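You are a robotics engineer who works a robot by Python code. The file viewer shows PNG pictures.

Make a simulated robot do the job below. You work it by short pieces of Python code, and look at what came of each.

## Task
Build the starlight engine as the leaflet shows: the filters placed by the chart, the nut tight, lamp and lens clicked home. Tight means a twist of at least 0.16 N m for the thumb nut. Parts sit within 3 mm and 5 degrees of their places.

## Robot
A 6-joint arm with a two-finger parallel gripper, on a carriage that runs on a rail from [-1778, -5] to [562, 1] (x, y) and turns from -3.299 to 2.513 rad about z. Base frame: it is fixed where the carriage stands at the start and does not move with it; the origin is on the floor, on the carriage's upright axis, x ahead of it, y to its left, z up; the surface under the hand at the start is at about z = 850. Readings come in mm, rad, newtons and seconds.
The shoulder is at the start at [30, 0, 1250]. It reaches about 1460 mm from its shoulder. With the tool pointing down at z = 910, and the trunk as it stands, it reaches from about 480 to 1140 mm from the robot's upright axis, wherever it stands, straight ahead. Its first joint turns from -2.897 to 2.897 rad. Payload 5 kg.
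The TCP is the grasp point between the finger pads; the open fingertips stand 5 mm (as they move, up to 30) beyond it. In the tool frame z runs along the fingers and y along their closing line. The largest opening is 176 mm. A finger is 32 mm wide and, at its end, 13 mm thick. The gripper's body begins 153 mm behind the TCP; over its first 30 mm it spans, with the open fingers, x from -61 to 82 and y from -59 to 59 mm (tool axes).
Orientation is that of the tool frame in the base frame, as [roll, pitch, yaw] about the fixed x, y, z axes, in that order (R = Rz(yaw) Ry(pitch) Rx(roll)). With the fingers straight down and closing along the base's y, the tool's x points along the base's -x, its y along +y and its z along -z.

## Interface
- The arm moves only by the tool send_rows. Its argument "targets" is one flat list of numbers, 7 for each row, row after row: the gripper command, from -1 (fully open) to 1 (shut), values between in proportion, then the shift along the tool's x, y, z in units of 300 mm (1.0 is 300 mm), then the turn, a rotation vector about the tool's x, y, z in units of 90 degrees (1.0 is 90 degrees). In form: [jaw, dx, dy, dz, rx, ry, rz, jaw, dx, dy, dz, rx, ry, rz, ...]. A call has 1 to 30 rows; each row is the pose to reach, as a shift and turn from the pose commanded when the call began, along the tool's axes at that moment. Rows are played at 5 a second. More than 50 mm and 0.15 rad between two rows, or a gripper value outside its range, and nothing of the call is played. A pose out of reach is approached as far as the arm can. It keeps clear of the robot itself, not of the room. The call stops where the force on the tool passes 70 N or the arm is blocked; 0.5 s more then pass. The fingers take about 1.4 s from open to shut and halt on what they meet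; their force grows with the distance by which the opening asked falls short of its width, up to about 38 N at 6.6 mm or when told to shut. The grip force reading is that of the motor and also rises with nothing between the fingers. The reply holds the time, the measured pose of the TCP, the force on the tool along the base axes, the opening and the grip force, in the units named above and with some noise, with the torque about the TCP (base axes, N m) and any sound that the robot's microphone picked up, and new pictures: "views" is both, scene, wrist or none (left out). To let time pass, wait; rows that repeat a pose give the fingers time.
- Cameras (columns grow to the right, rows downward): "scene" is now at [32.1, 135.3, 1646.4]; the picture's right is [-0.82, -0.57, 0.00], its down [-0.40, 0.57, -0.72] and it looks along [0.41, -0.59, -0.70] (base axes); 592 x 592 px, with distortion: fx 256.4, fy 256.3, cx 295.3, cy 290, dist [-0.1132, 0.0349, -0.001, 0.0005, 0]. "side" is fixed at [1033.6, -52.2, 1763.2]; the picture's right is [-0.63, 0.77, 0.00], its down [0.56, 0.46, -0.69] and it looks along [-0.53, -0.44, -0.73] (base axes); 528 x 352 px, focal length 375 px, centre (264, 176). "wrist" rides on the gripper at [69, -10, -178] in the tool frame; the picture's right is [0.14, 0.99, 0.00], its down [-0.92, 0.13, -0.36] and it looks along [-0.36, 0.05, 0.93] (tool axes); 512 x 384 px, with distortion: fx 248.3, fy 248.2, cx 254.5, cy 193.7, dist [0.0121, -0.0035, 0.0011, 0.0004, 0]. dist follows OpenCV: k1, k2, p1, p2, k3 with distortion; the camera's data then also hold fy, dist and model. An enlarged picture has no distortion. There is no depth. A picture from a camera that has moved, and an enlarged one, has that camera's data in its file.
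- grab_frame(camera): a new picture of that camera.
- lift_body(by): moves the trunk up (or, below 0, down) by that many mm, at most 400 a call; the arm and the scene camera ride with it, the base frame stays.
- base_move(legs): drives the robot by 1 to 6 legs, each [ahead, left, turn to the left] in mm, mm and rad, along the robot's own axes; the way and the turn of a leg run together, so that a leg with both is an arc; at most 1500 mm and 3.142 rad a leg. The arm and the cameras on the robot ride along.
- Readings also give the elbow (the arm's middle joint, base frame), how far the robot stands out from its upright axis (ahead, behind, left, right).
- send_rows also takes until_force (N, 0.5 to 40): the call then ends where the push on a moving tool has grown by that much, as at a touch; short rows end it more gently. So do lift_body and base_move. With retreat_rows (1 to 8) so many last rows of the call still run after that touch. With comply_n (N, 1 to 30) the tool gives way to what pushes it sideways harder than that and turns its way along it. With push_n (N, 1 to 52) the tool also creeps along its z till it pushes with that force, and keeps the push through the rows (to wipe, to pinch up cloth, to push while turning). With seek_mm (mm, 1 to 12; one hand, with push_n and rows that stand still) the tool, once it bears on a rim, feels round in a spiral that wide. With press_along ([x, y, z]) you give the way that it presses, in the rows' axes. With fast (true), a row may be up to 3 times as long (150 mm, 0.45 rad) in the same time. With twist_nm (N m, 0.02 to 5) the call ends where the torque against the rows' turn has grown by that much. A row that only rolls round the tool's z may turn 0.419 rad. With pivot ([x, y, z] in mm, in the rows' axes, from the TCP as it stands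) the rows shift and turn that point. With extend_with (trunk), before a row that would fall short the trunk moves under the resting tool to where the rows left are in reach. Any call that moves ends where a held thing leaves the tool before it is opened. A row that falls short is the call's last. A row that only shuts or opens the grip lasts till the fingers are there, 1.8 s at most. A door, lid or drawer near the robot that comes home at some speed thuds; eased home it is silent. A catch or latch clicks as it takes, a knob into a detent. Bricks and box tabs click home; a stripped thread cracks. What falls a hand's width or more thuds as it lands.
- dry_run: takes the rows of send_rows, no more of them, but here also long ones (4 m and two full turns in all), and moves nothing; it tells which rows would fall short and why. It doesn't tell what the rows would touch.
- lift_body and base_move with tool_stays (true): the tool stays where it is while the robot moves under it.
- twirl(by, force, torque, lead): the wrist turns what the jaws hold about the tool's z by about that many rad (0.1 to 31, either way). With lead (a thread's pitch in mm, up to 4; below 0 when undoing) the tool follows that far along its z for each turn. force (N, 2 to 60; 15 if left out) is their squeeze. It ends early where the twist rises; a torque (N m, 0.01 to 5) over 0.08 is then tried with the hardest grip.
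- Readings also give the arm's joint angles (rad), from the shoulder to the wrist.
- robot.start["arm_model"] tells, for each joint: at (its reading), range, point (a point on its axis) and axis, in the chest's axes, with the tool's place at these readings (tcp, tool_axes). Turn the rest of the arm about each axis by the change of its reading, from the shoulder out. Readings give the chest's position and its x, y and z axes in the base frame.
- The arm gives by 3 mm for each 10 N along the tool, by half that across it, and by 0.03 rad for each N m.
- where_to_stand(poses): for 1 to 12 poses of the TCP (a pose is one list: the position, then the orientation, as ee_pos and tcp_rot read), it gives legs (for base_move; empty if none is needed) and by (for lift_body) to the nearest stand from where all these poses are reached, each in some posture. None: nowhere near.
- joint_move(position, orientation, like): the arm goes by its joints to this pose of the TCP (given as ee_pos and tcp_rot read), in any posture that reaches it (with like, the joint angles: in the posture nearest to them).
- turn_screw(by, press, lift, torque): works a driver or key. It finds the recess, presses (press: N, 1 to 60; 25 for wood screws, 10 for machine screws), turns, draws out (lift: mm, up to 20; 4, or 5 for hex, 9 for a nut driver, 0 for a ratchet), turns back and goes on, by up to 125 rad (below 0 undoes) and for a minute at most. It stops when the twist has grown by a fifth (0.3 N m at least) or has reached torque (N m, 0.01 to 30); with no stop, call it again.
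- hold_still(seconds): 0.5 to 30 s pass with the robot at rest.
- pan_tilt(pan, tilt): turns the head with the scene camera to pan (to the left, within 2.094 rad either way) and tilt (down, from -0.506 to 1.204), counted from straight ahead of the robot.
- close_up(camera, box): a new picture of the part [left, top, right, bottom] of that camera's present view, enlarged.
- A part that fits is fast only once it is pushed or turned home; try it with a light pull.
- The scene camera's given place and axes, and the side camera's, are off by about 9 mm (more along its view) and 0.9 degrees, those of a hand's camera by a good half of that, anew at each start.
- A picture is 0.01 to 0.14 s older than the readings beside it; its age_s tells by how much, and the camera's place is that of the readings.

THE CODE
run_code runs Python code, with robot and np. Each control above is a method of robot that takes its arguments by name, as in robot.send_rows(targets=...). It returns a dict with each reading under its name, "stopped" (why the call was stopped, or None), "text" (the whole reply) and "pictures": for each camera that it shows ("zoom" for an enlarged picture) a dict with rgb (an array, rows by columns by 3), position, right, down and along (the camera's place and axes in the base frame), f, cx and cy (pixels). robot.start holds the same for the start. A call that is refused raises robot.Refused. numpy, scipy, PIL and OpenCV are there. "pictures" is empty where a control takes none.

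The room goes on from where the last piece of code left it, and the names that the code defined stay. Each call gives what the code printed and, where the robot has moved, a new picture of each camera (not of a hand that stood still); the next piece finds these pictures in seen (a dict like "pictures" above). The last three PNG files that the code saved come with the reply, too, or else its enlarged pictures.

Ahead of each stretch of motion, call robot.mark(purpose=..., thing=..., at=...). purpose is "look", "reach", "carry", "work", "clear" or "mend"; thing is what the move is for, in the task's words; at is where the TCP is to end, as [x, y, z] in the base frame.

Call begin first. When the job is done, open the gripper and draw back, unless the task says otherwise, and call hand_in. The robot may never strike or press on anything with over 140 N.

Request:
begin()

```text
The code runs in /workdir/runs/start0.
clock: 0.0
ee_pos: [24.4, -653.9, 1199.5]
tcp_rot: [-3.141, 0.0, 3.141]
contact_force: [-1.9, 0.1, 0.1]
torque: [0.01, 0.0, 0.0]
finger_gap: 176.0
gripper_force: 0.0
joint angles: [1.578, 0.393, 0.0, 1.963, 0.0, 0.785, -1.578]
elbow: [27.6, -290.7, 1832.1]
trunk travel left (down, up): [-217.0, 133.0]
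robot x, y, heading: [1.9, -2.0, -0.001]
stands out: [792.0, 2009.0, 335.0, 775.0]
chest position: [0.6, -0.4, 1250.0]
chest axes: [[1.0, 0.0, 0.0], [0.0, 1.0, 0.0], [0.0, 0.0, 1.0]]
head pan, tilt: [-0.962, 0.771]
at 0 s; pictures: scene, wrist, side
```

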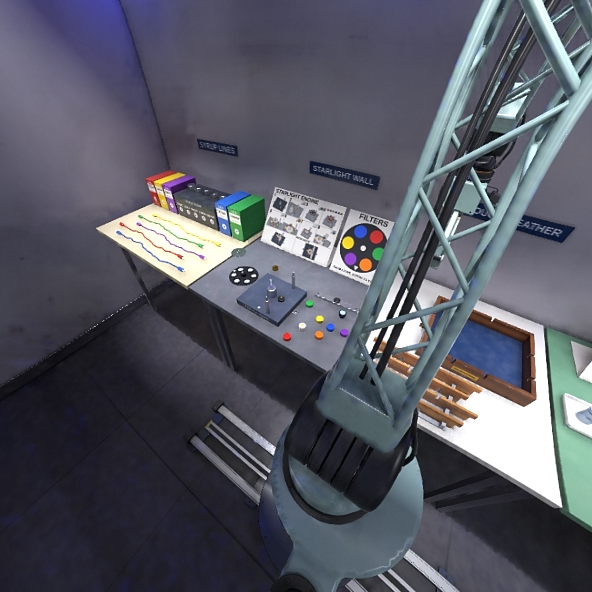

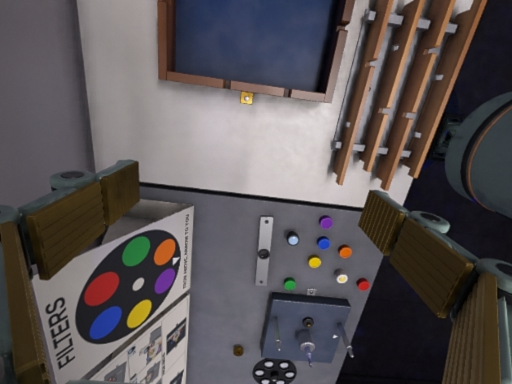

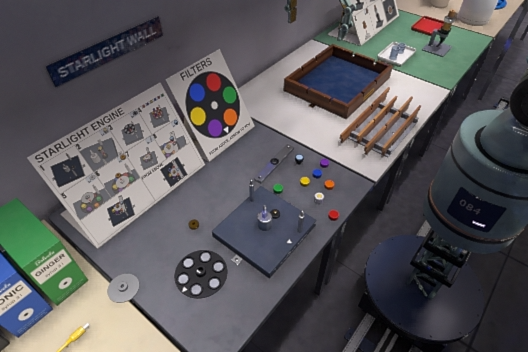

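```python
from PIL import Image
import cv2, json
def save(p, name):
    Image.fromarray(np.asarray(p['rgb']).astype(np.uint8)).save(name)
print(robot.start.keys())
print(robot.start['arm_model'])
r=robot.close_up(camera='side', box=[20,70,210,250]); save(r['pictures']['zoom'],'a.png'); print(r['text']); print({k:v for k,v in r['pictures']['zoom'].items() if k!='rgb'}, r['pictures']['zoom']['rgb'].shape)
r=robot.close_up(camera='scene', box=[255,180,355,280]); save(r['pictures']['zoom'],'b.png')
r=robot.close_up(camera='side', box=[160,130,360,310]); save(r['pictures']['zoom'],'c.png')
```

```text
dict_keys(['stopped', 'text', 'clock', 'ee_pos', 'tcp_rot', 'contact_force', 'torque', 'finger_gap', 'gripper_force', 'joint angles', 'elbow', 'trunk travel left (down, up)', 'robot x, y, heading', 'stands out', 'chest position', 'chest axes', 'head pan, tilt', 'pictures', 'arm_model'])
{'at': [1.57848, 0.39287, 0.0, 1.96332, 0.0, 0.78522, -1.57848], 'range': [[-2.86234, 2.86234], [-1.46608, 2.05949], [0.0, 0.0], [0.03491, 2.56563], [-2.86234, 2.86234], [-2.00713, 2.00713], [-3.00197, 3.00197]], 'point': [[30.0, 0.0, -178.0], [30.0, 0.0, 0.0], [29.4, -74.6, 180.0], [27.8, -290.3, 582.9], [26.7, -428.6, 508.2], [25.0, -654.7, 282.0], [25.0, -654.7, 212.0]], 'axis': [[0.0, 0.0, -1.0], [1.0, -0.0077, 0.0], [0.0, 0.0, 0.0], [1.0, -0.0077, 0.0], [-0.0054, -0.707, -0.7072], [1.0, -0.0076, 0.0], [0.0, -0.0001, -1.0]], 'slides': [False, False, False, False, False, False, False], 'tcp': [25.0, -654.7, -51.0], 'tool_axes': [[-1.0, 0.0, 0.0], [0.0, 1.0, -0.0001], [0.0, -0.0001, -1.0]]}
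1.96 times; it has an f, cx and cy of its own
{'position': array([1033.6,  -52.2, 1763.2]), 'right': array([-0.6345,  0.7729,  0.    ]), 'down': array([ 0.5624,  0.4616, -0.686 ]), 'along': array([-0.5302, -0.4352, -0.7276]), 'f': 732.8, 'cx': 516.3, 'cy': 207.3, 'age_s': 0.084} (352, 528, 3)
at 0 s; pictures: a.png, b.png, c.png
```

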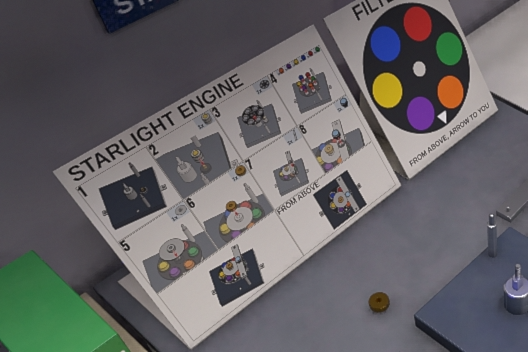

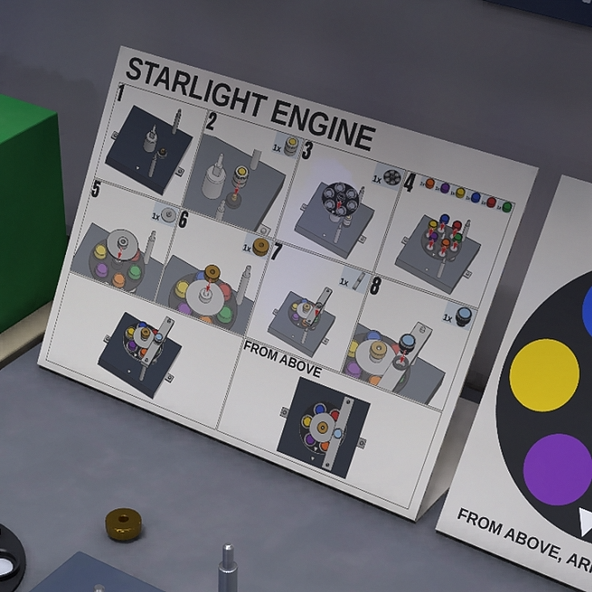

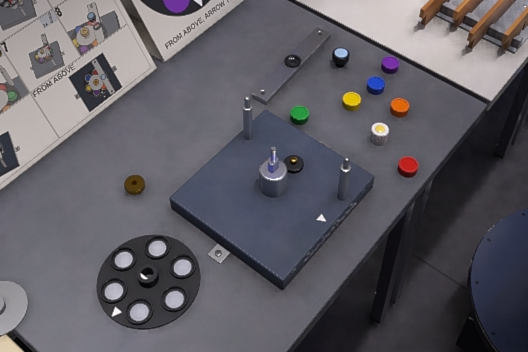

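```python
def zoom(cam, box, name):
    r=robot.close_up(camera=cam, box=list(box)); p=r['pictures']['zoom']; save(p,name); return p
zoom('scene',[268,190,312,234],'a.png')
zoom('scene',[302,198,346,242],'b.png')
zoom('scene',[268,222,328,268],'c.png')
```

```text
at 0 s; pictures: a.png, b.png, c.png
```

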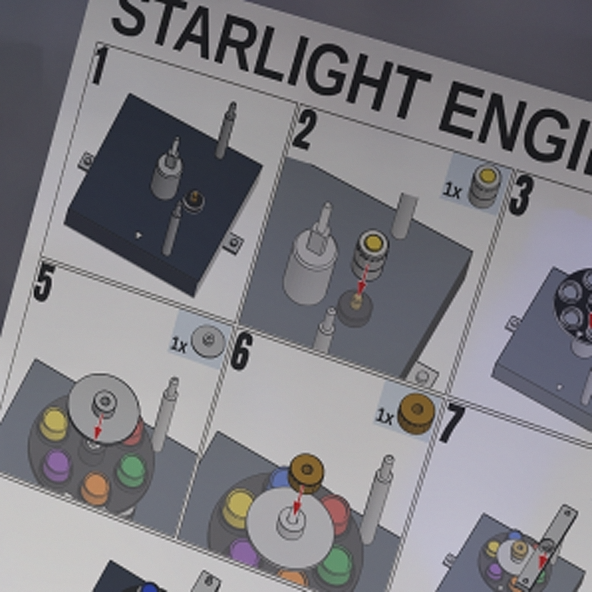

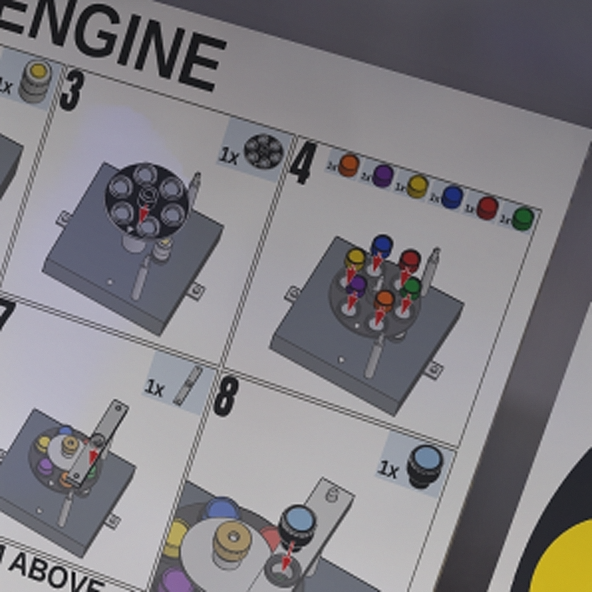

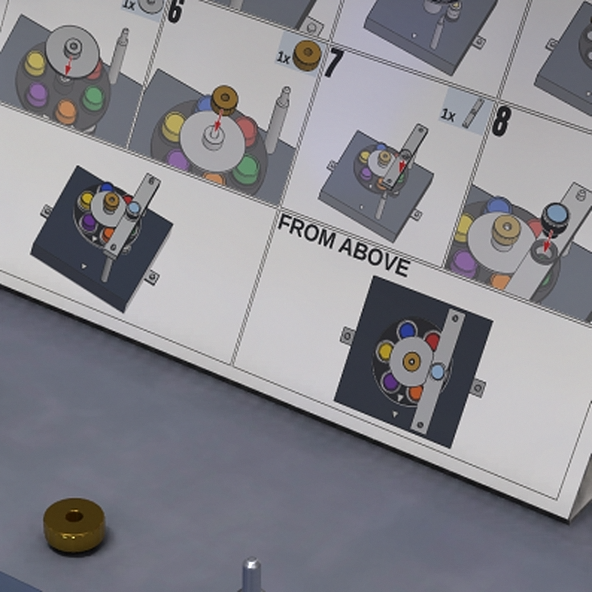

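```python
zoom('scene',[325,205,400,285],'a.png')
zoom('scene',[222,242,312,332],'b.png')
zoom('scene',[275,280,360,350],'c.png')
```

```text
at 0 s; pictures: a.png, b.png, c.png
```

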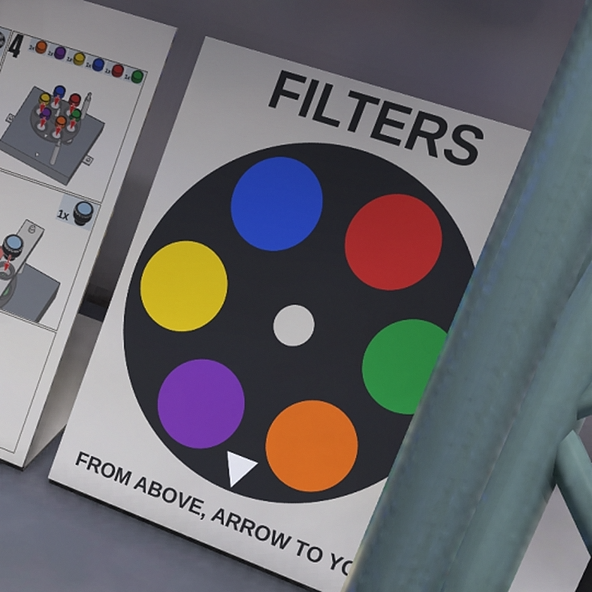

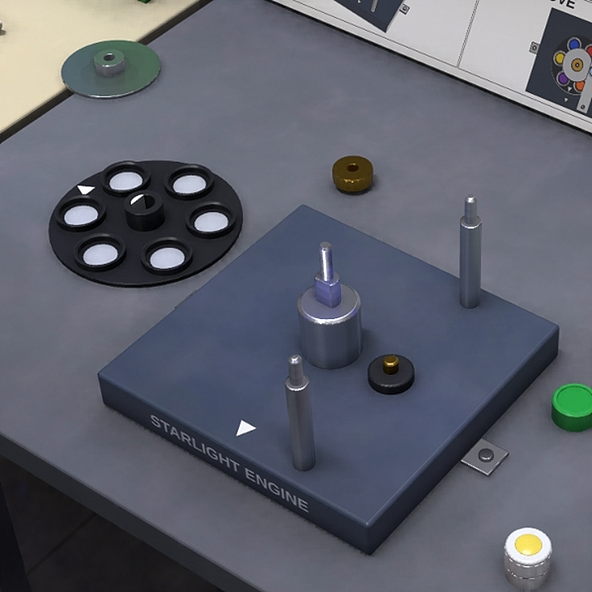

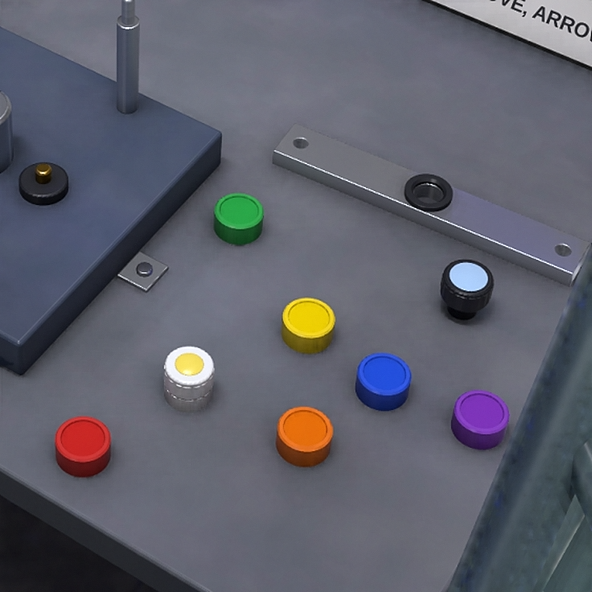

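```python
zoom('side',[225,175,313,245],'a.png')
zoom('side',[160,240,248,305],'b.png')
zoom('side',[255,140,345,222],'c.png')
```

```text
at 0 s; pictures: a.png, b.png, c.png
```

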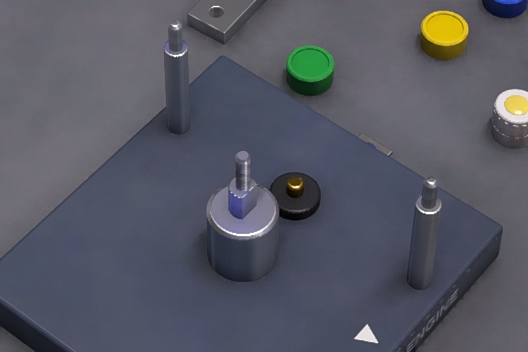

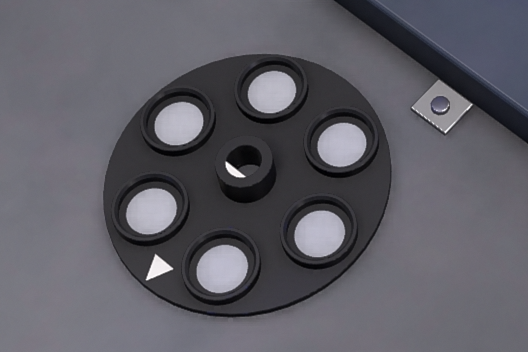

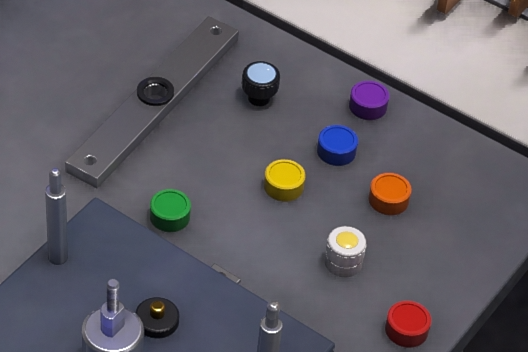

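```python
zoom('wrist',[250,205,380,300],'a.png')
zoom('wrist',[250,285,370,384],'b.png')
zoom('side',[90,255,180,320],'c.png')
```

```text
at 0 s; pictures: a.png, b.png, c.png
```

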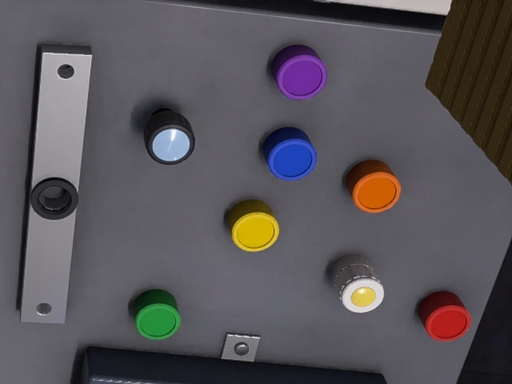

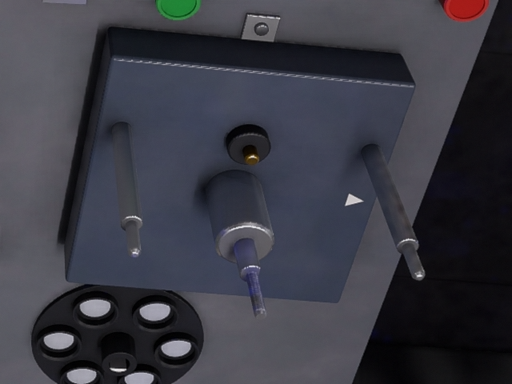

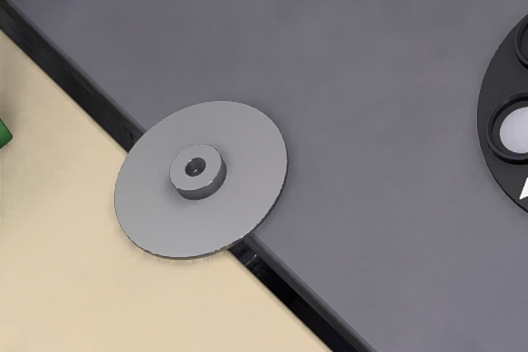

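```python
PICS={}
def zoom(cam, box, name=None, key=None, up=1):
    r=robot.close_up(camera=cam, box=[float(b) for b in box]); p=r['pictures']['zoom']
    if key: PICS[key]=p
    if name:
        im=Image.fromarray(np.asarray(p['rgb']).astype(np.uint8))
        if up!=1: im=im.resize((im.width*up,im.height*up),Image.BICUBIC)
        im.save(name)
    return p
def crop(p, box, name, up=4, gamma=1.0):
    a=np.asarray(p['rgb']).astype(np.float32)/255
    a=(a**gamma*255).astype(np.uint8)
    im=Image.fromarray(a).crop(box); im=im.resize((im.width*up,im.height*up),Image.BICUBIC); im.save(name)
p=zoom('scene',[222,242,320,340],None,'sc_base0')
crop(p,(250,190,410,370),'a.png',5,0.7)
crop(p,(30,125,240,280),'b.png',4,0.5)
p=zoom('side',[160,240,248,299],None,'si_wheel0')
crop(p,(170,120,330,250),'c.png',5,0.5)
for k in ['scene','wrist','side']:
    print(k,{a:b for a,b in robot.start['pictures'][k].items() if a!='rgb'})
```

```text
scene {'position': array([  32.1,  135.3, 1646.4]), 'right': array([-0.8204, -0.5717,  0.    ]), 'down': array([-0.3987,  0.5721, -0.7167]), 'along': array([ 0.4098, -0.5881, -0.6973]), 'f': 256.4, 'cx': 295.3, 'cy': 290.0, 'fy': 256.3, 'dist': array([-0.1132,  0.0349, -0.001 ,  0.0005,  0.    ]), 'model': 'radial', 'age_s': 0.026}
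wrist {'position': array([ -43.3, -663.2, 1377. ]), 'right': array([-1.394e-01,  9.902e-01,  1.000e-04]), 'down': array([0.9228, 0.1299, 0.3628]), 'along': array([ 0.3593,  0.0507, -0.9318]), 'f': 248.3, 'cx': 254.5, 'cy': 193.7, 'fy': 248.2, 'dist': array([ 0.0121, -0.0035,  0.0011,  0.0004,  0.    ]), 'model': 'radial', 'age_s': 0.041}
side {'position': array([1033.6,  -52.2, 1763.2]), 'right': array([-0.6345,  0.7729,  0.    ]), 'down': array([ 0.5624,  0.4616, -0.686 ]), 'along': array([-0.5302, -0.4352, -0.7276]), 'f': 374.7, 'cx': 264.0, 'cy': 176.0, 'age_s': 0.084}
at 0 s; pictures: a.png, b.png, c.png
```

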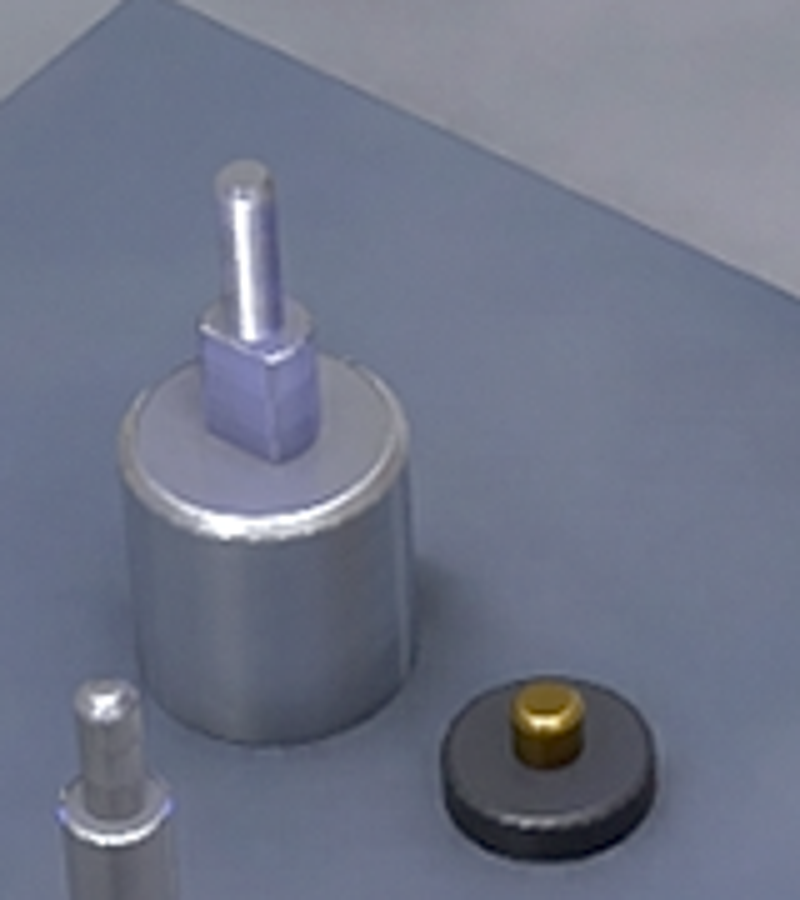

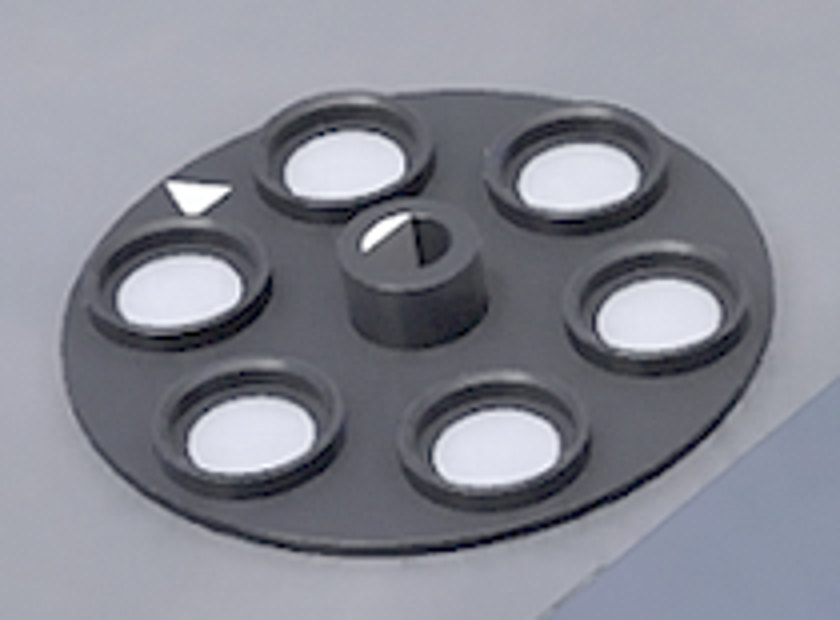

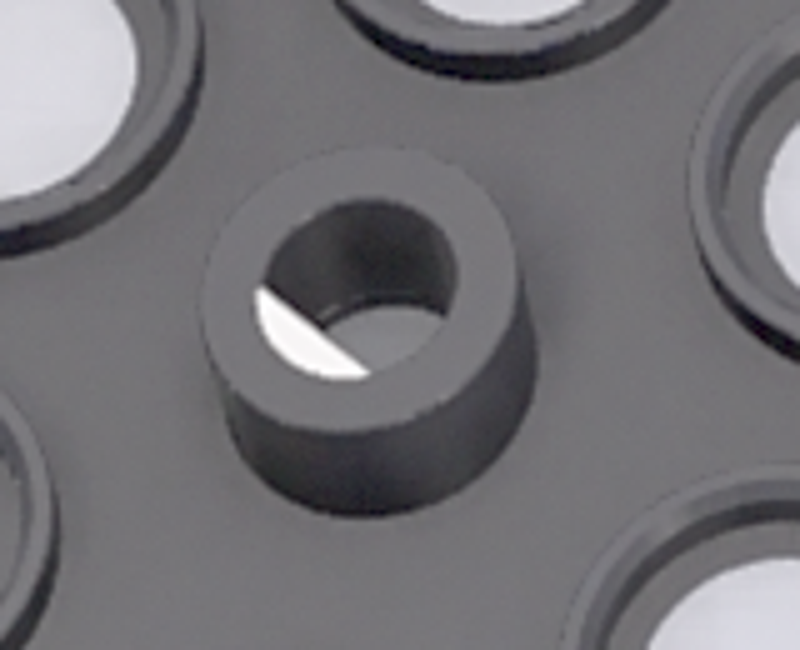

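```python
def ray(p,u,v):
    if 'dist' in p and p['dist'] is not None:
        K=np.array([[p['f'],0,p['cx']],[0,p.get('fy',p['f']),p['cy']],[0,0,1.]])
        x,y=cv2.undistortPoints(np.array([[[u,v]]],float),K,np.array(p['dist']))[0,0]
    else:
        x=(u-p['cx'])/p['f']; y=(v-p['cy'])/p['f']
    d=np.array(p['right'])*x+np.array(p['down'])*y+np.array(p['along'])
    return np.array(p['position'],float), d/np.linalg.norm(d)
def onz(p,u,v,z):
    o,d=ray(p,u,v); return o+d*(z-o[2])/d[2]
def tri(obs):
    A=np.zeros((3,3)); b=np.zeros(3); rs=[ray(*o) for o in obs]
    for o,d in rs:
        M=np.eye(3)-np.outer(d,d); A+=M; b+=M@o
    X=np.linalg.solve(A,b)
    return X,[round(float(np.linalg.norm(np.cross(X-o,d))),2) for o,d in rs]
def show(p,name,up=2,gamma=0.8,grid=50):
    a=np.asarray(p['rgb']).astype(np.float32)/255
    a=(a**gamma*255).astype(np.uint8)
    a=cv2.resize(a,None,fx=up,fy=up,interpolation=cv2.INTER_CUBIC)
    Image.fromarray(a).save(name)
p=zoom('scene',[275,275,360,360],None,'sc_parts'); show(p,'a.png')
p=zoom('side',[245,140,350,222],None,'si_parts'); show(p,'b.png')
p=zoom('wrist',[250,205,380,300],None,'wr_parts'); show(p,'c.png')
for k in ['sc_parts','si_parts','wr_parts']: print(k,{a:b for a,b in PICS[k].items() if a!='rgb'})
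```

```text
sc_parts {'position': array([  32.1,  135.3, 1646.4]), 'right': array([-0.8204, -0.5717,  0.    ]), 'down': array([-0.3987,  0.5721, -0.7167]), 'along': array([ 0.4098, -0.5881, -0.6973]), 'f': 1757.7, 'cx': 141.0, 'cy': 103.6, 'age_s': 0.026}
si_parts {'position': array([1033.6,  -52.2, 1763.2]), 'right': array([-0.6345,  0.7729,  0.    ]), 'down': array([ 0.5624,  0.4616, -0.686 ]), 'along': array([-0.5302, -0.4352, -0.7276]), 'f': 1608.5, 'cx': 120.2, 'cy': 154.5, 'age_s': 0.084}
wr_parts {'position': array([ -43.3, -663.2, 1377. ]), 'right': array([-1.394e-01,  9.902e-01,  1.000e-04]), 'down': array([0.9228, 0.1299, 0.3628]), 'along': array([ 0.3593,  0.0507, -0.9318]), 'f': 981.0, 'cx': 17.8, 'cy': -39.5, 'age_s': 0.041}
at 0 s; pictures: a.png, b.png, c.png
```

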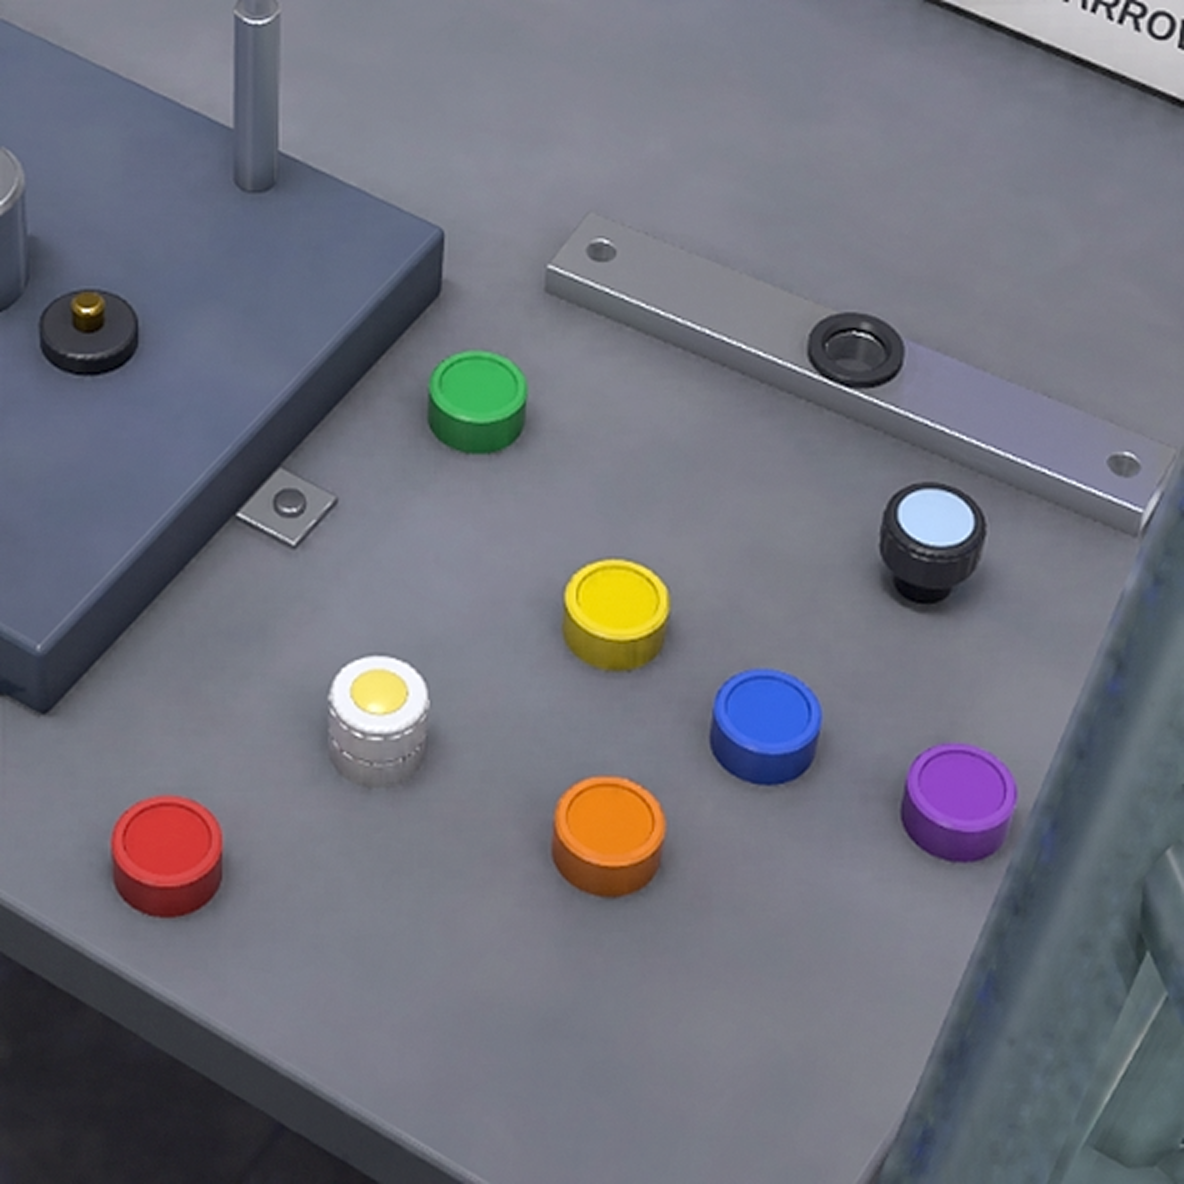

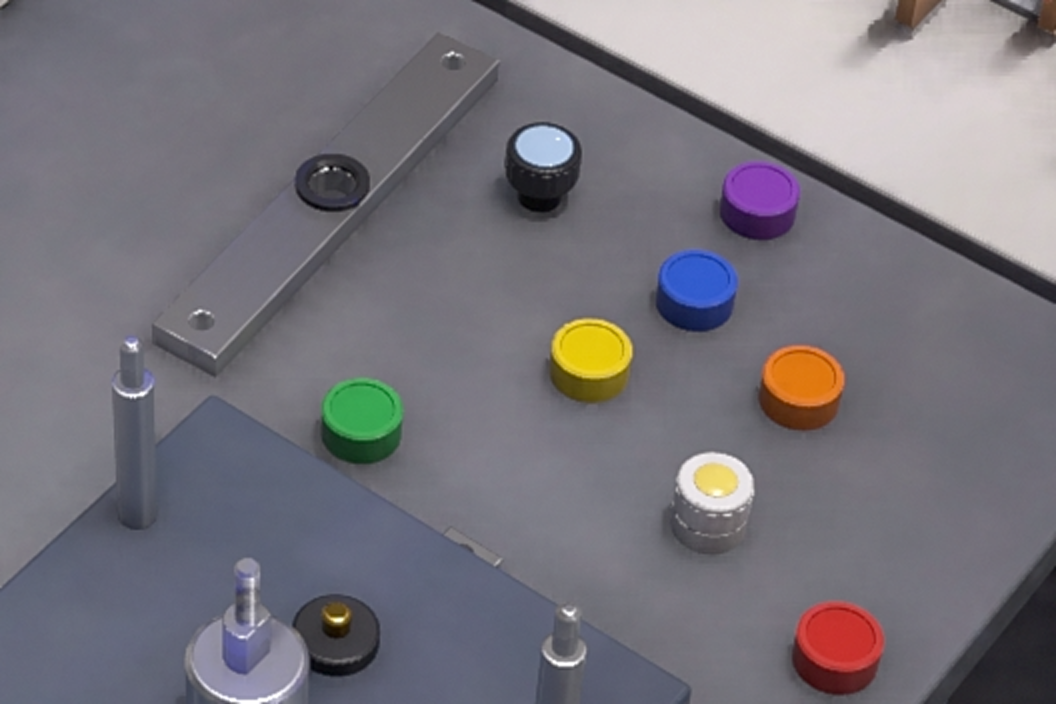

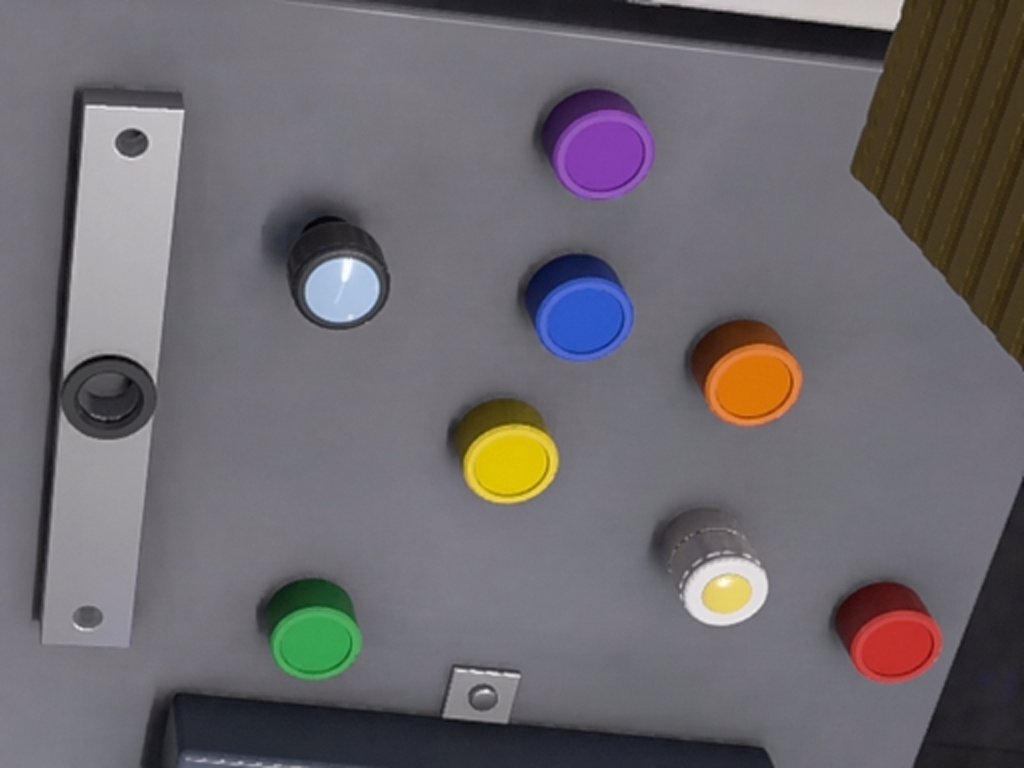

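```python
p=zoom('scene',[222,240,314,332],None,'sc_base'); show(p,'a.png')
p=zoom('side',[165,172,325,305],None,'si_base'); show(p,'b.png')
p=zoom('wrist',[225,280,365,384],None,'wr_base'); show(p,'c.png')
```

```text
at 0 s; pictures: a.png, b.png, c.png
```

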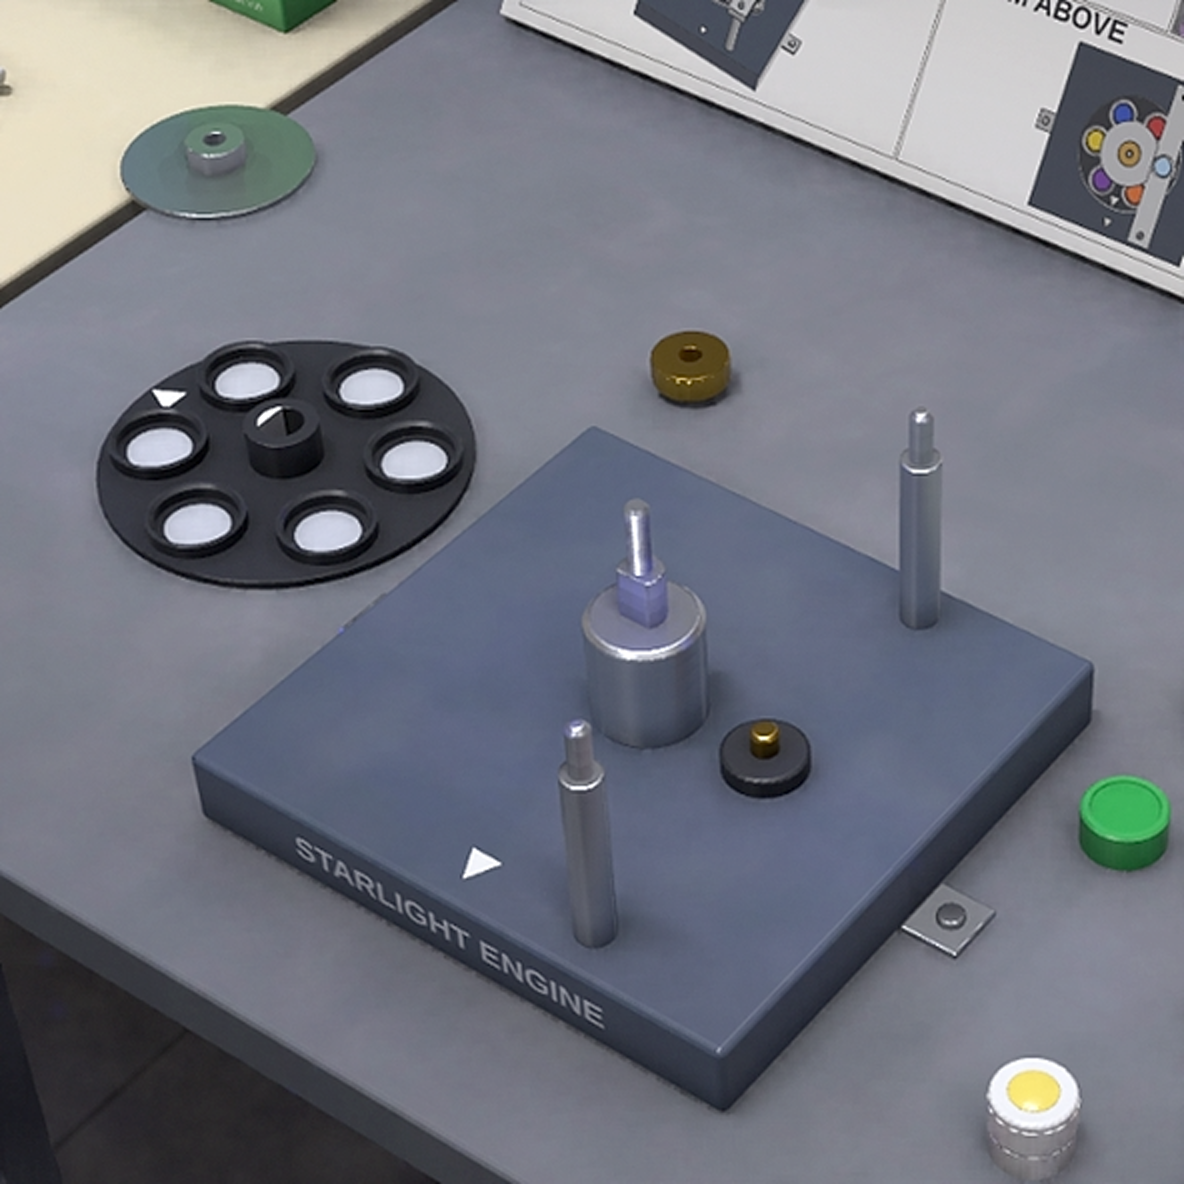

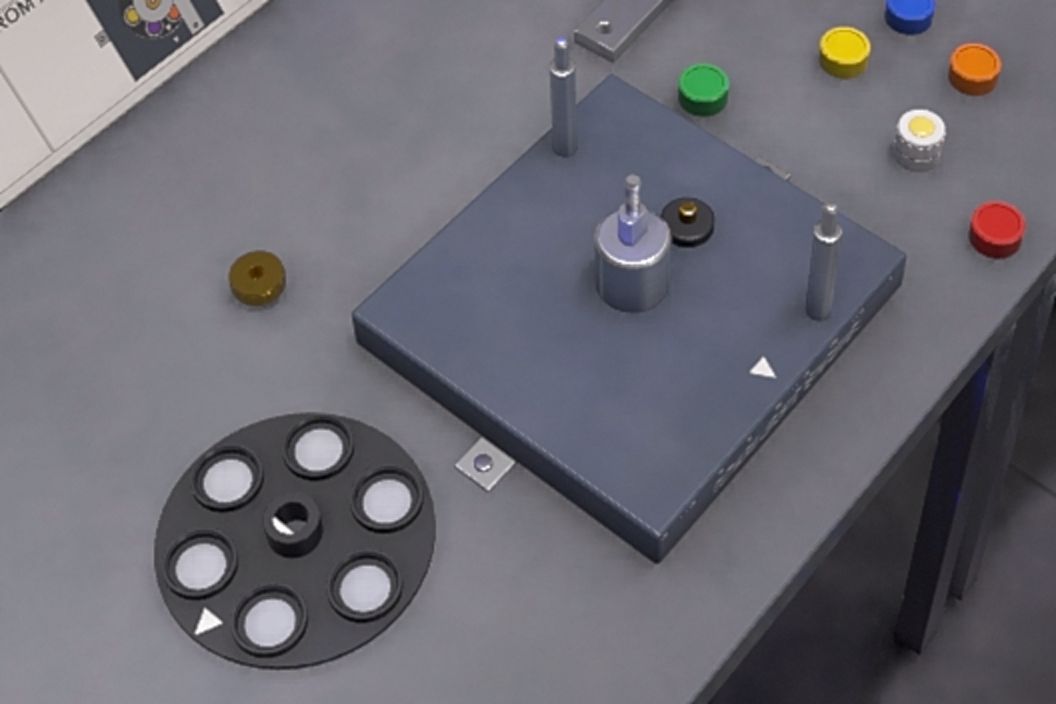

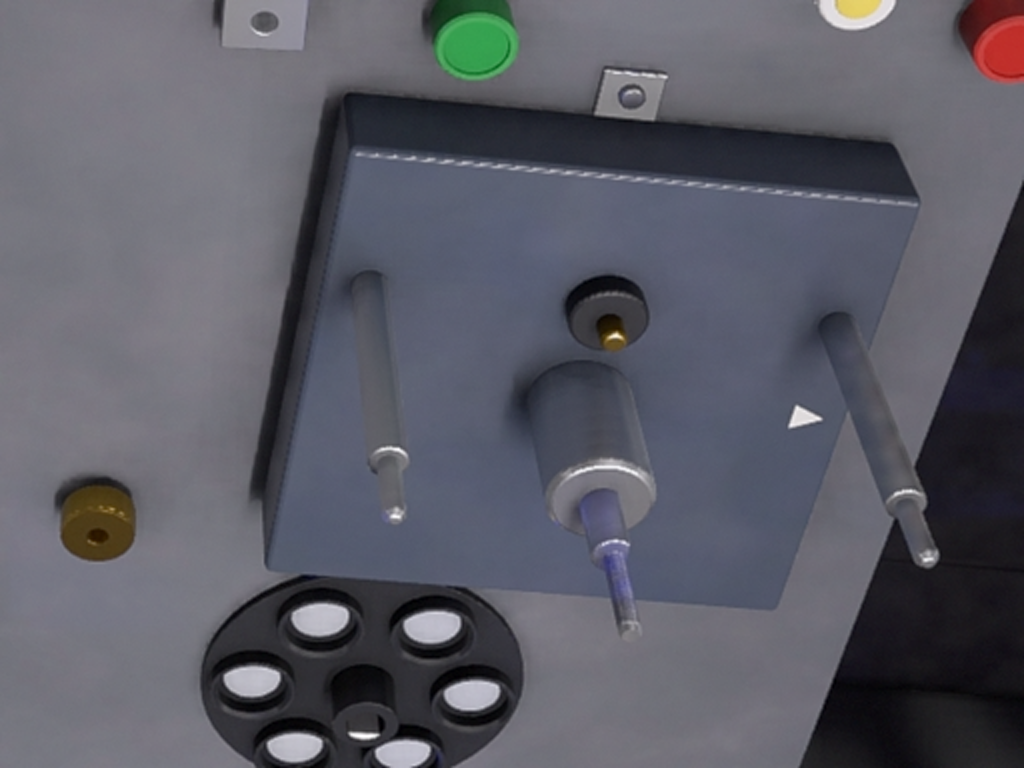

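```python
from scipy.optimize import least_squares
from scipy.spatial.transform import Rotation as Rot
OBS=[]
def add(key,d,s=2):
    for n,(u,v) in d.items(): OBS.append((key,n,u/s,v/s))
add('sc_parts',dict(green=(478,386),yellow=(617,599),blue=(767,709),orange=(609,819),purple=(960,787),red=(167,839),lamp=(379,695),lens=(935,519),barA=(601,250),barB=(1123,464),ring=(856,345),pin=(88,302),screw=(290,500)))
add('si_parts',dict(green=(363,408),yellow=(592,348),blue=(698,277),orange=(803,375),purple=(761,187),red=(839,632),lamp=(715,482),lens=(544,147),barA=(201,320),barB=(453,61),ring=(333,180),pin=(336,611),postA=(131,345),postB=(568,611),shaft=(247,567)))
add('wr_parts',dict(green=(316,642),yellow=(510,463),blue=(584,318),orange=(753,384),purple=(603,154),red=(895,646),lamp=(725,592),lens=(342,288),barA=(87,617),barB=(132,143),ring=(109,399),screw=(483,698)))
add('sc_base',dict(postA=(922,413),postB=(578,727),shaft=(637,506),pin=(764,731),nut=(690,354),cover=(215,138),hub=(281,421),barrow=(480,863),warrow=(168,398),w1=(247,381),w2=(371,386),w3=(414,460),w4=(327,531),w5=(197,524),w6=(159,448),c1=(594,427),c2=(1093,665),c3=(722,1051),c4=(193,761)))
add('si_base',dict(postA=(561,43),postB=(830,208),shaft=(633,181),pin=(688,207),nut=(257,273),hub=(291,517),barrow=(763,369),warrow=(207,623),w1=(201,567),w6=(269,623),w2=(227,480),w3=(318,450),w4=(386,501),w5=(365,589),c2=(610,75),c3=(905,256),c4=(659,540),c1=(353,315)))
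add('wr_base',dict(postA=(396,516),postB=(929,559),shaft=(630,632),pin=(615,342),nut=(98,536),hub=(365,724),barrow=(803,417),w3=(320,619),w4=(432,626),w5=(472,694),w2=(251,680),c2=(352,151),c3=(918,203),c4=(777,608),c1=(266,567)))
p=zoom('side',[90,255,180,320],None,'si_cover'); add('si_cover',dict(cover=(195.5,166)),1)
def camgroup(key): return {'sc':'scene','si':'side','wr':'wrist','s2':'scene2'}[key[:2]]
def campose(p,c):
    R=np.array([p['right'],p['down'],p['along']],float).T
    U,_,Vt=np.linalg.svd(R); R=U@Vt
    return np.array(p['position'],float)+R@c[:3], R@Rot.from_rotvec(c[3:6]).as_matrix()
def proj(p,X,c=np.zeros(6)):
    o,R=campose(p,c); q=(np.atleast_2d(X)-o)@R
    return np.stack([p['f']*q[:,0]/q[:,2]+p['cx'],p['f']*q[:,1]/q[:,2]+p['cy']],1)
def BA(OBS,extra=None,verbose=True):
    names=sorted({o[1] for o in OBS}); names=[n for n in names if len({(camgroup(o[0]),tuple(np.round(PICS[o[0]]['position']/5))) for o in OBS if o[1]==n})>1]
    groups=sorted({camgroup(o[0]) for o in OBS})
    X0=np.array([tri([(PICS[k],u,v) for k,n,u,v in OBS if n==m])[0] for m in names])
    ob=[o for o in OBS if o[1] in names]
    def unpack(x):
        return {g:x[6*i:6*i+6] for i,g in enumerate(groups)}, dict(zip(names,x[6*len(groups):].reshape(-1,3)))
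    def res(x):
        C,P=unpack(x); r=[]
        for k,n,u,v in ob: r+=list((proj(PICS[k],P[n],C[camgroup(k)])[0]-[u,v])/0.7)
        for g in groups:
            s=0.55 if g=='wrist' else 1
            r+=list(C[g][:3]/(s*np.array([5,5,8])))+list(C[g][3:]/(s*0.009))
        if extra: r+=list(extra(P))
        return np.array(r)
    s=least_squares(res,np.r_[np.zeros(6*len(groups)),X0.ravel()],x_scale='jac',loss='soft_l1')
    C,P=unpack(s.x)
    if verbose:
        for g in C: print(g,np.round(C[g][:3],1),np.round(np.degrees(C[g][3:]),2))
        r=res(s.x)[:2*len(ob)].reshape(-1,2)*0.7
        print('rms',np.sqrt((r**2).mean()),[(ob[i][:2],np.round(r[i],1)) for i in np.argsort(-np.abs(r).max(1))[:4]])
        for n in P: print(n,np.round(P[n],1))
    return C,P
def extra(P):
    f=['green','yellow','blue','orange','purple','red']; r=[]
    zf=np.mean([P[n][2] for n in f]); r+=[(P[n][2]-zf)/0.3 for n in f]
    f=['c1','c2','c3','c4']; zf=np.mean([P[n][2] for n in f]); r+=[(P[n][2]-zf)/0.5 for n in f]
    f=['w%d'%i for i in range(1,7)]; zf=np.mean([P[n][2] for n in f]); r+=[(P[n][2]-zf)/0.3 for n in f]
    r+=[(P['postA'][2]-P['postB'][2])/0.5,(P['barA'][2]-P['barB'][2])/0.3]
    return r
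C,P=BA(OBS,extra)
print(np.linalg.norm(P['postA']-P['postB']),np.linalg.norm(P['barA']-P['barB']))
```

```text
scene [-4.1  5.7 -0.5] [ 0.74  0.52 -0.46]
side [ 4.7 -1.3  3.1] [-0.68  0.02  0.11]
wrist [-2.4  0.8 -1.4] [-0.3   0.37  0.51]
rms 0.2876543354208269 [(('si_parts', 'red'), array([-0.2,  1.2])), (('wr_base', 'c2'), array([-0. , -1.1])), (('si_base', 'c4'), array([ 0.1, -0.8])), (('wr_parts', 'lamp'), array([ 0.2, -0.8]))]
barA [ 401.4 -583.7  861.7]
barB [ 225.5 -595.7  861.7]
barrow [ 546.6 -355.5  880. ]
blue [ 266.3 -449.1  864.7]
c1 [ 656.4 -546.4  877.7]
c2 [ 439.2 -547.3  877.9]
c3 [ 438.3 -340.2  878.1]
c4 [ 655.2 -337.5  877.5]
cover [ 915.  -614.4  862.9]
green [ 399.6 -507.7  864.7]
hub [ 758.8 -488.9  869.7]
lamp [ 354.3 -384.   874.4]
lens [ 257.  -528.8  877.9]
nut [ 664.9 -613.6  864.6]
orange [ 283.1 -391.   864.6]
pin [ 498.8 -442.8  896.3]
postA [ 499.6 -530.8  969.7]
postB [ 498.3 -354.6  969.7]
purple [ 209.9 -456.8  864.5]
red [ 377.1 -316.4  864.7]
ring [ 313.4 -589.6  865.3]
screw [ 424.9 -443.5  854.6]
shaft [ 546.8 -442.8  968.2]
w1 [ 801.3 -511.8  854. ]
w2 [ 760.3 -537.2  854. ]
w3 [ 718.1 -513.7  854. ]
w4 [ 717.1 -465.6  854. ]
w5 [ 758.1 -440.6  853.9]
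w6 [ 800.4 -463.8  853.9]
warrow [ 819.4 -487.7  852.9]
yellow [ 321.6 -459.6  864.6]
176.18855662659544 176.25187690789613
at 0 s; pictures: 025_zoom.png
```

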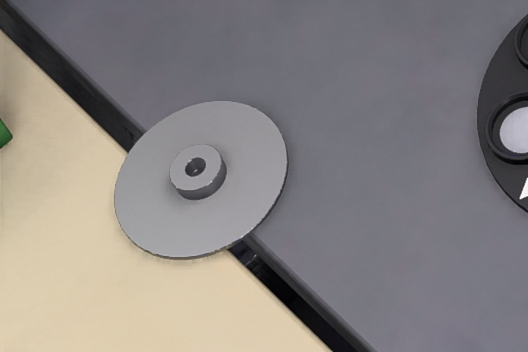

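```python
def circ(c,r,n=72,a0=0,a1=2*np.pi):
    t=np.linspace(a0,a1,n); return np.stack([c[0]+r*np.cos(t),c[1]+r*np.sin(t),np.full(n,c[2])],1)
def overlay(p,curves,name,c=None,up=4,box=None,gamma=0.7,dots=True):
    if c is None: c=np.zeros(6)
    a=np.asarray(p['rgb']).astype(np.float32)/255
    a=(a**gamma*255).astype(np.uint8)
    uv=[proj(p,cv,c) for cv in curves]
    if box is None:
        al=np.vstack(uv); box=(int(max(0,al[:,0].min()-10)),int(max(0,al[:,1].min()-10)),int(min(a.shape[1],al[:,0].max()+10)),int(min(a.shape[0],al[:,1].max()+10)))
    a=a[box[1]:box[3],box[0]:box[2]]
    if up is None: up=max(1,int(900/max(a.shape[:2])))
    a=cv2.resize(a,None,fx=up,fy=up,interpolation=cv2.INTER_CUBIC)
    for q in uv:
        q=(q-[box[0],box[1]])*up-0.5
        for x,y in q: cv2.circle(a,(int(round(x*16)),int(round(y*16))),18,(255,0,0) if dots else (0,255,0),-1,cv2.LINE_AA,4)
    if name: Image.fromarray(a).save(name)
    return a
def hcat(ims,name):
    H=max(i.shape[0] for i in ims)
    Image.fromarray(np.hstack([np.pad(i,((0,H-i.shape[0]),(0,4),(0,0))) for i in ims])).save(name)
def at(Pn,z): return np.array([Pn[0],Pn[1],z])
sc=C['scene']; si=C['side']; wr=C['wrist']
S=P['shaft']
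cv_=[circ(at(S,878),20,36),circ(at(S,922),20,36),circ(at(S,941),7,18),circ(at(S,968),4,12),circ(at(P['pin'],878),14,30),circ(at(P['pin'],886),14,30),circ(at(P['pin'],896),4,12),
     circ(at(P['postB'],878),6.5,16),circ(at(P['postB'],953),6.5,16),circ(at(P['postB'],969),4,12)]
overlay(PICS['sc_base'],cv_,'a.png',sc,None)
ims=[overlay(PICS['sc_parts'],[circ(P['yellow'],14,30),circ(at(P['yellow'],850),14,30)],None,sc,5),
overlay(PICS['sc_parts'],[circ(P['lamp'],13,30),circ(at(P['lamp'],850),13,30)],None,sc,5),
overlay(PICS['sc_parts'],[circ(P['lens'],14,30),circ(at(P['lens'],862),14,30),circ(at(P['lens'],850),8,20)],None,sc,5)]
hcat(ims,'b.png')
H=P['hub']
overlay(PICS['si_wheel0'],[circ(H,13,30),circ(H,7,20),circ(at(H,853),70,90),circ(at(H,853),13,30)]+[circ(at(P['w%d'%i],857),17,30) for i in range(1,7)]+[circ(at(P['w%d'%i],854),10,20) for i in range(1,7)],'c.png',si,None)
```

```text
at 0 s; pictures: a.png, b.png, c.png
```

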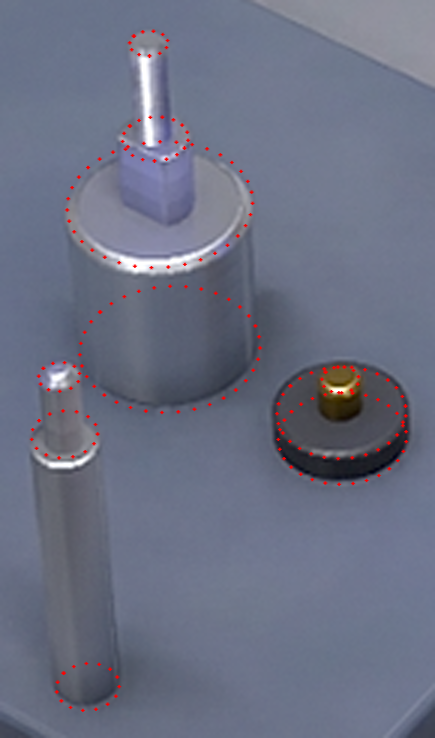

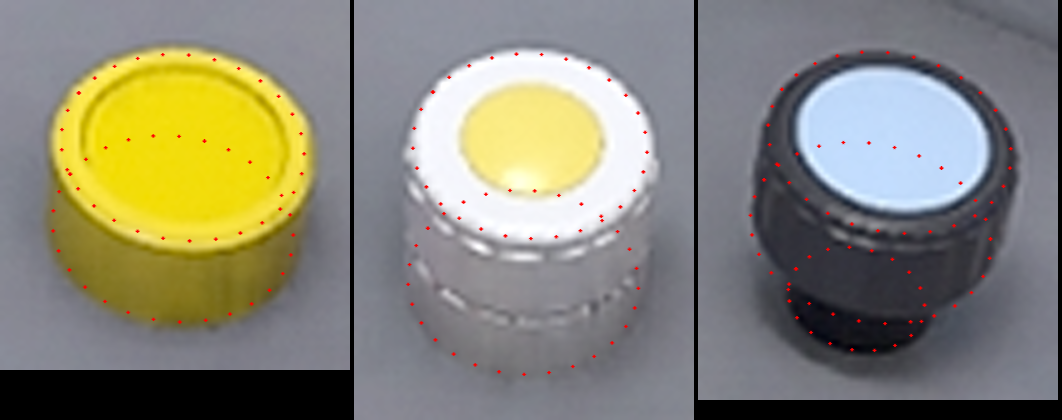

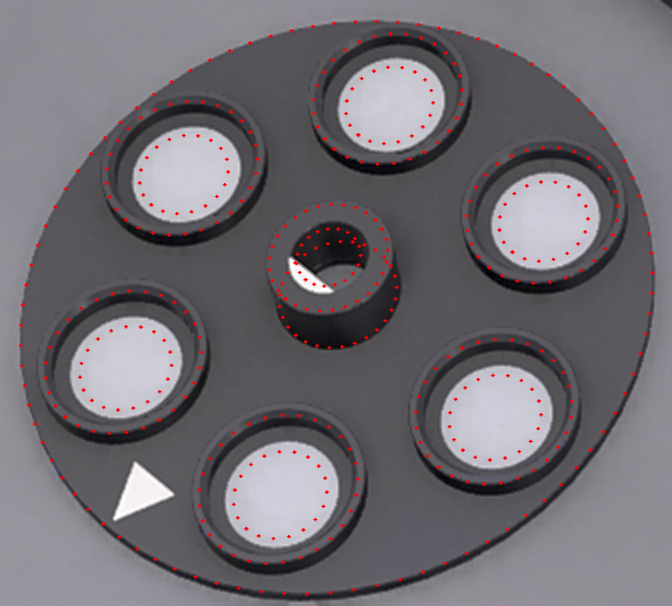

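```python
for i in range(4):
    r=robot.grab_frame(camera='wrist'); p=r['pictures']['wrist']
    print({k:v for k,v in r.items() if k not in('pictures',)}, p['position'],p['along'],p['right'])
def Rdown(yaw):  # yaw=0: as at the start (tool x = -X, y = +Y)
    return Rot.from_euler('z',yaw).as_matrix()@np.diag([-1.,1,-1])
def rpy(R): return list(Rot.from_matrix(R).as_euler('xyz'))
poses=[list(at(P[n],880))+rpy(Rdown(0)) for n in ['red','purple','lamp','cover','hub','barB','orange']]+[[915,-614,1020]+rpy(Rdown(0)),[377,-316,1020]+rpy(Rdown(0)),[210,-457,1020]+rpy(Rdown(0))]
print(robot.where_to_stand(poses=[[float(x) for x in q] for q in poses]))
zoom('scene',[400,80,560,290],'a.png')
zoom('wrist',[0,130,200,384],'b.png')
zoom('wrist',[330,150,512,384],'c.png')
```

```text
{'stopped': None, 'text': 'taken', 'taken': ''} [ -43.3 -663.2 1377. ] [ 0.3593  0.0507 -0.9318] [-1.394e-01  9.902e-01  1.000e-04]
{'stopped': None, 'text': 'taken', 'taken': ''} [ -43.3 -663.2 1377. ] [ 0.3593  0.0507 -0.9318] [-1.394e-01  9.902e-01  1.000e-04]
{'stopped': None, 'text': 'taken', 'taken': ''} [ -43.3 -663.2 1377. ] [ 0.3593  0.0507 -0.9318] [-1.394e-01  9.902e-01  1.000e-04]
{'stopped': None, 'text': 'taken', 'taken': ''} [ -43.3 -663.2 1377. ] [ 0.3593  0.0507 -0.9318] [-1.394e-01  9.902e-01  1.000e-04]
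{'stopped': None, 'text': 'legs: [[72.5, 0.2, 0.0]]\nby: -200.0', 'legs': [[72.5, 0.2, 0.0]], 'by': -200.0, 'pictures': {}}
at 0 s; pictures: scene, wrist, side, a.png, b.png, c.png
```

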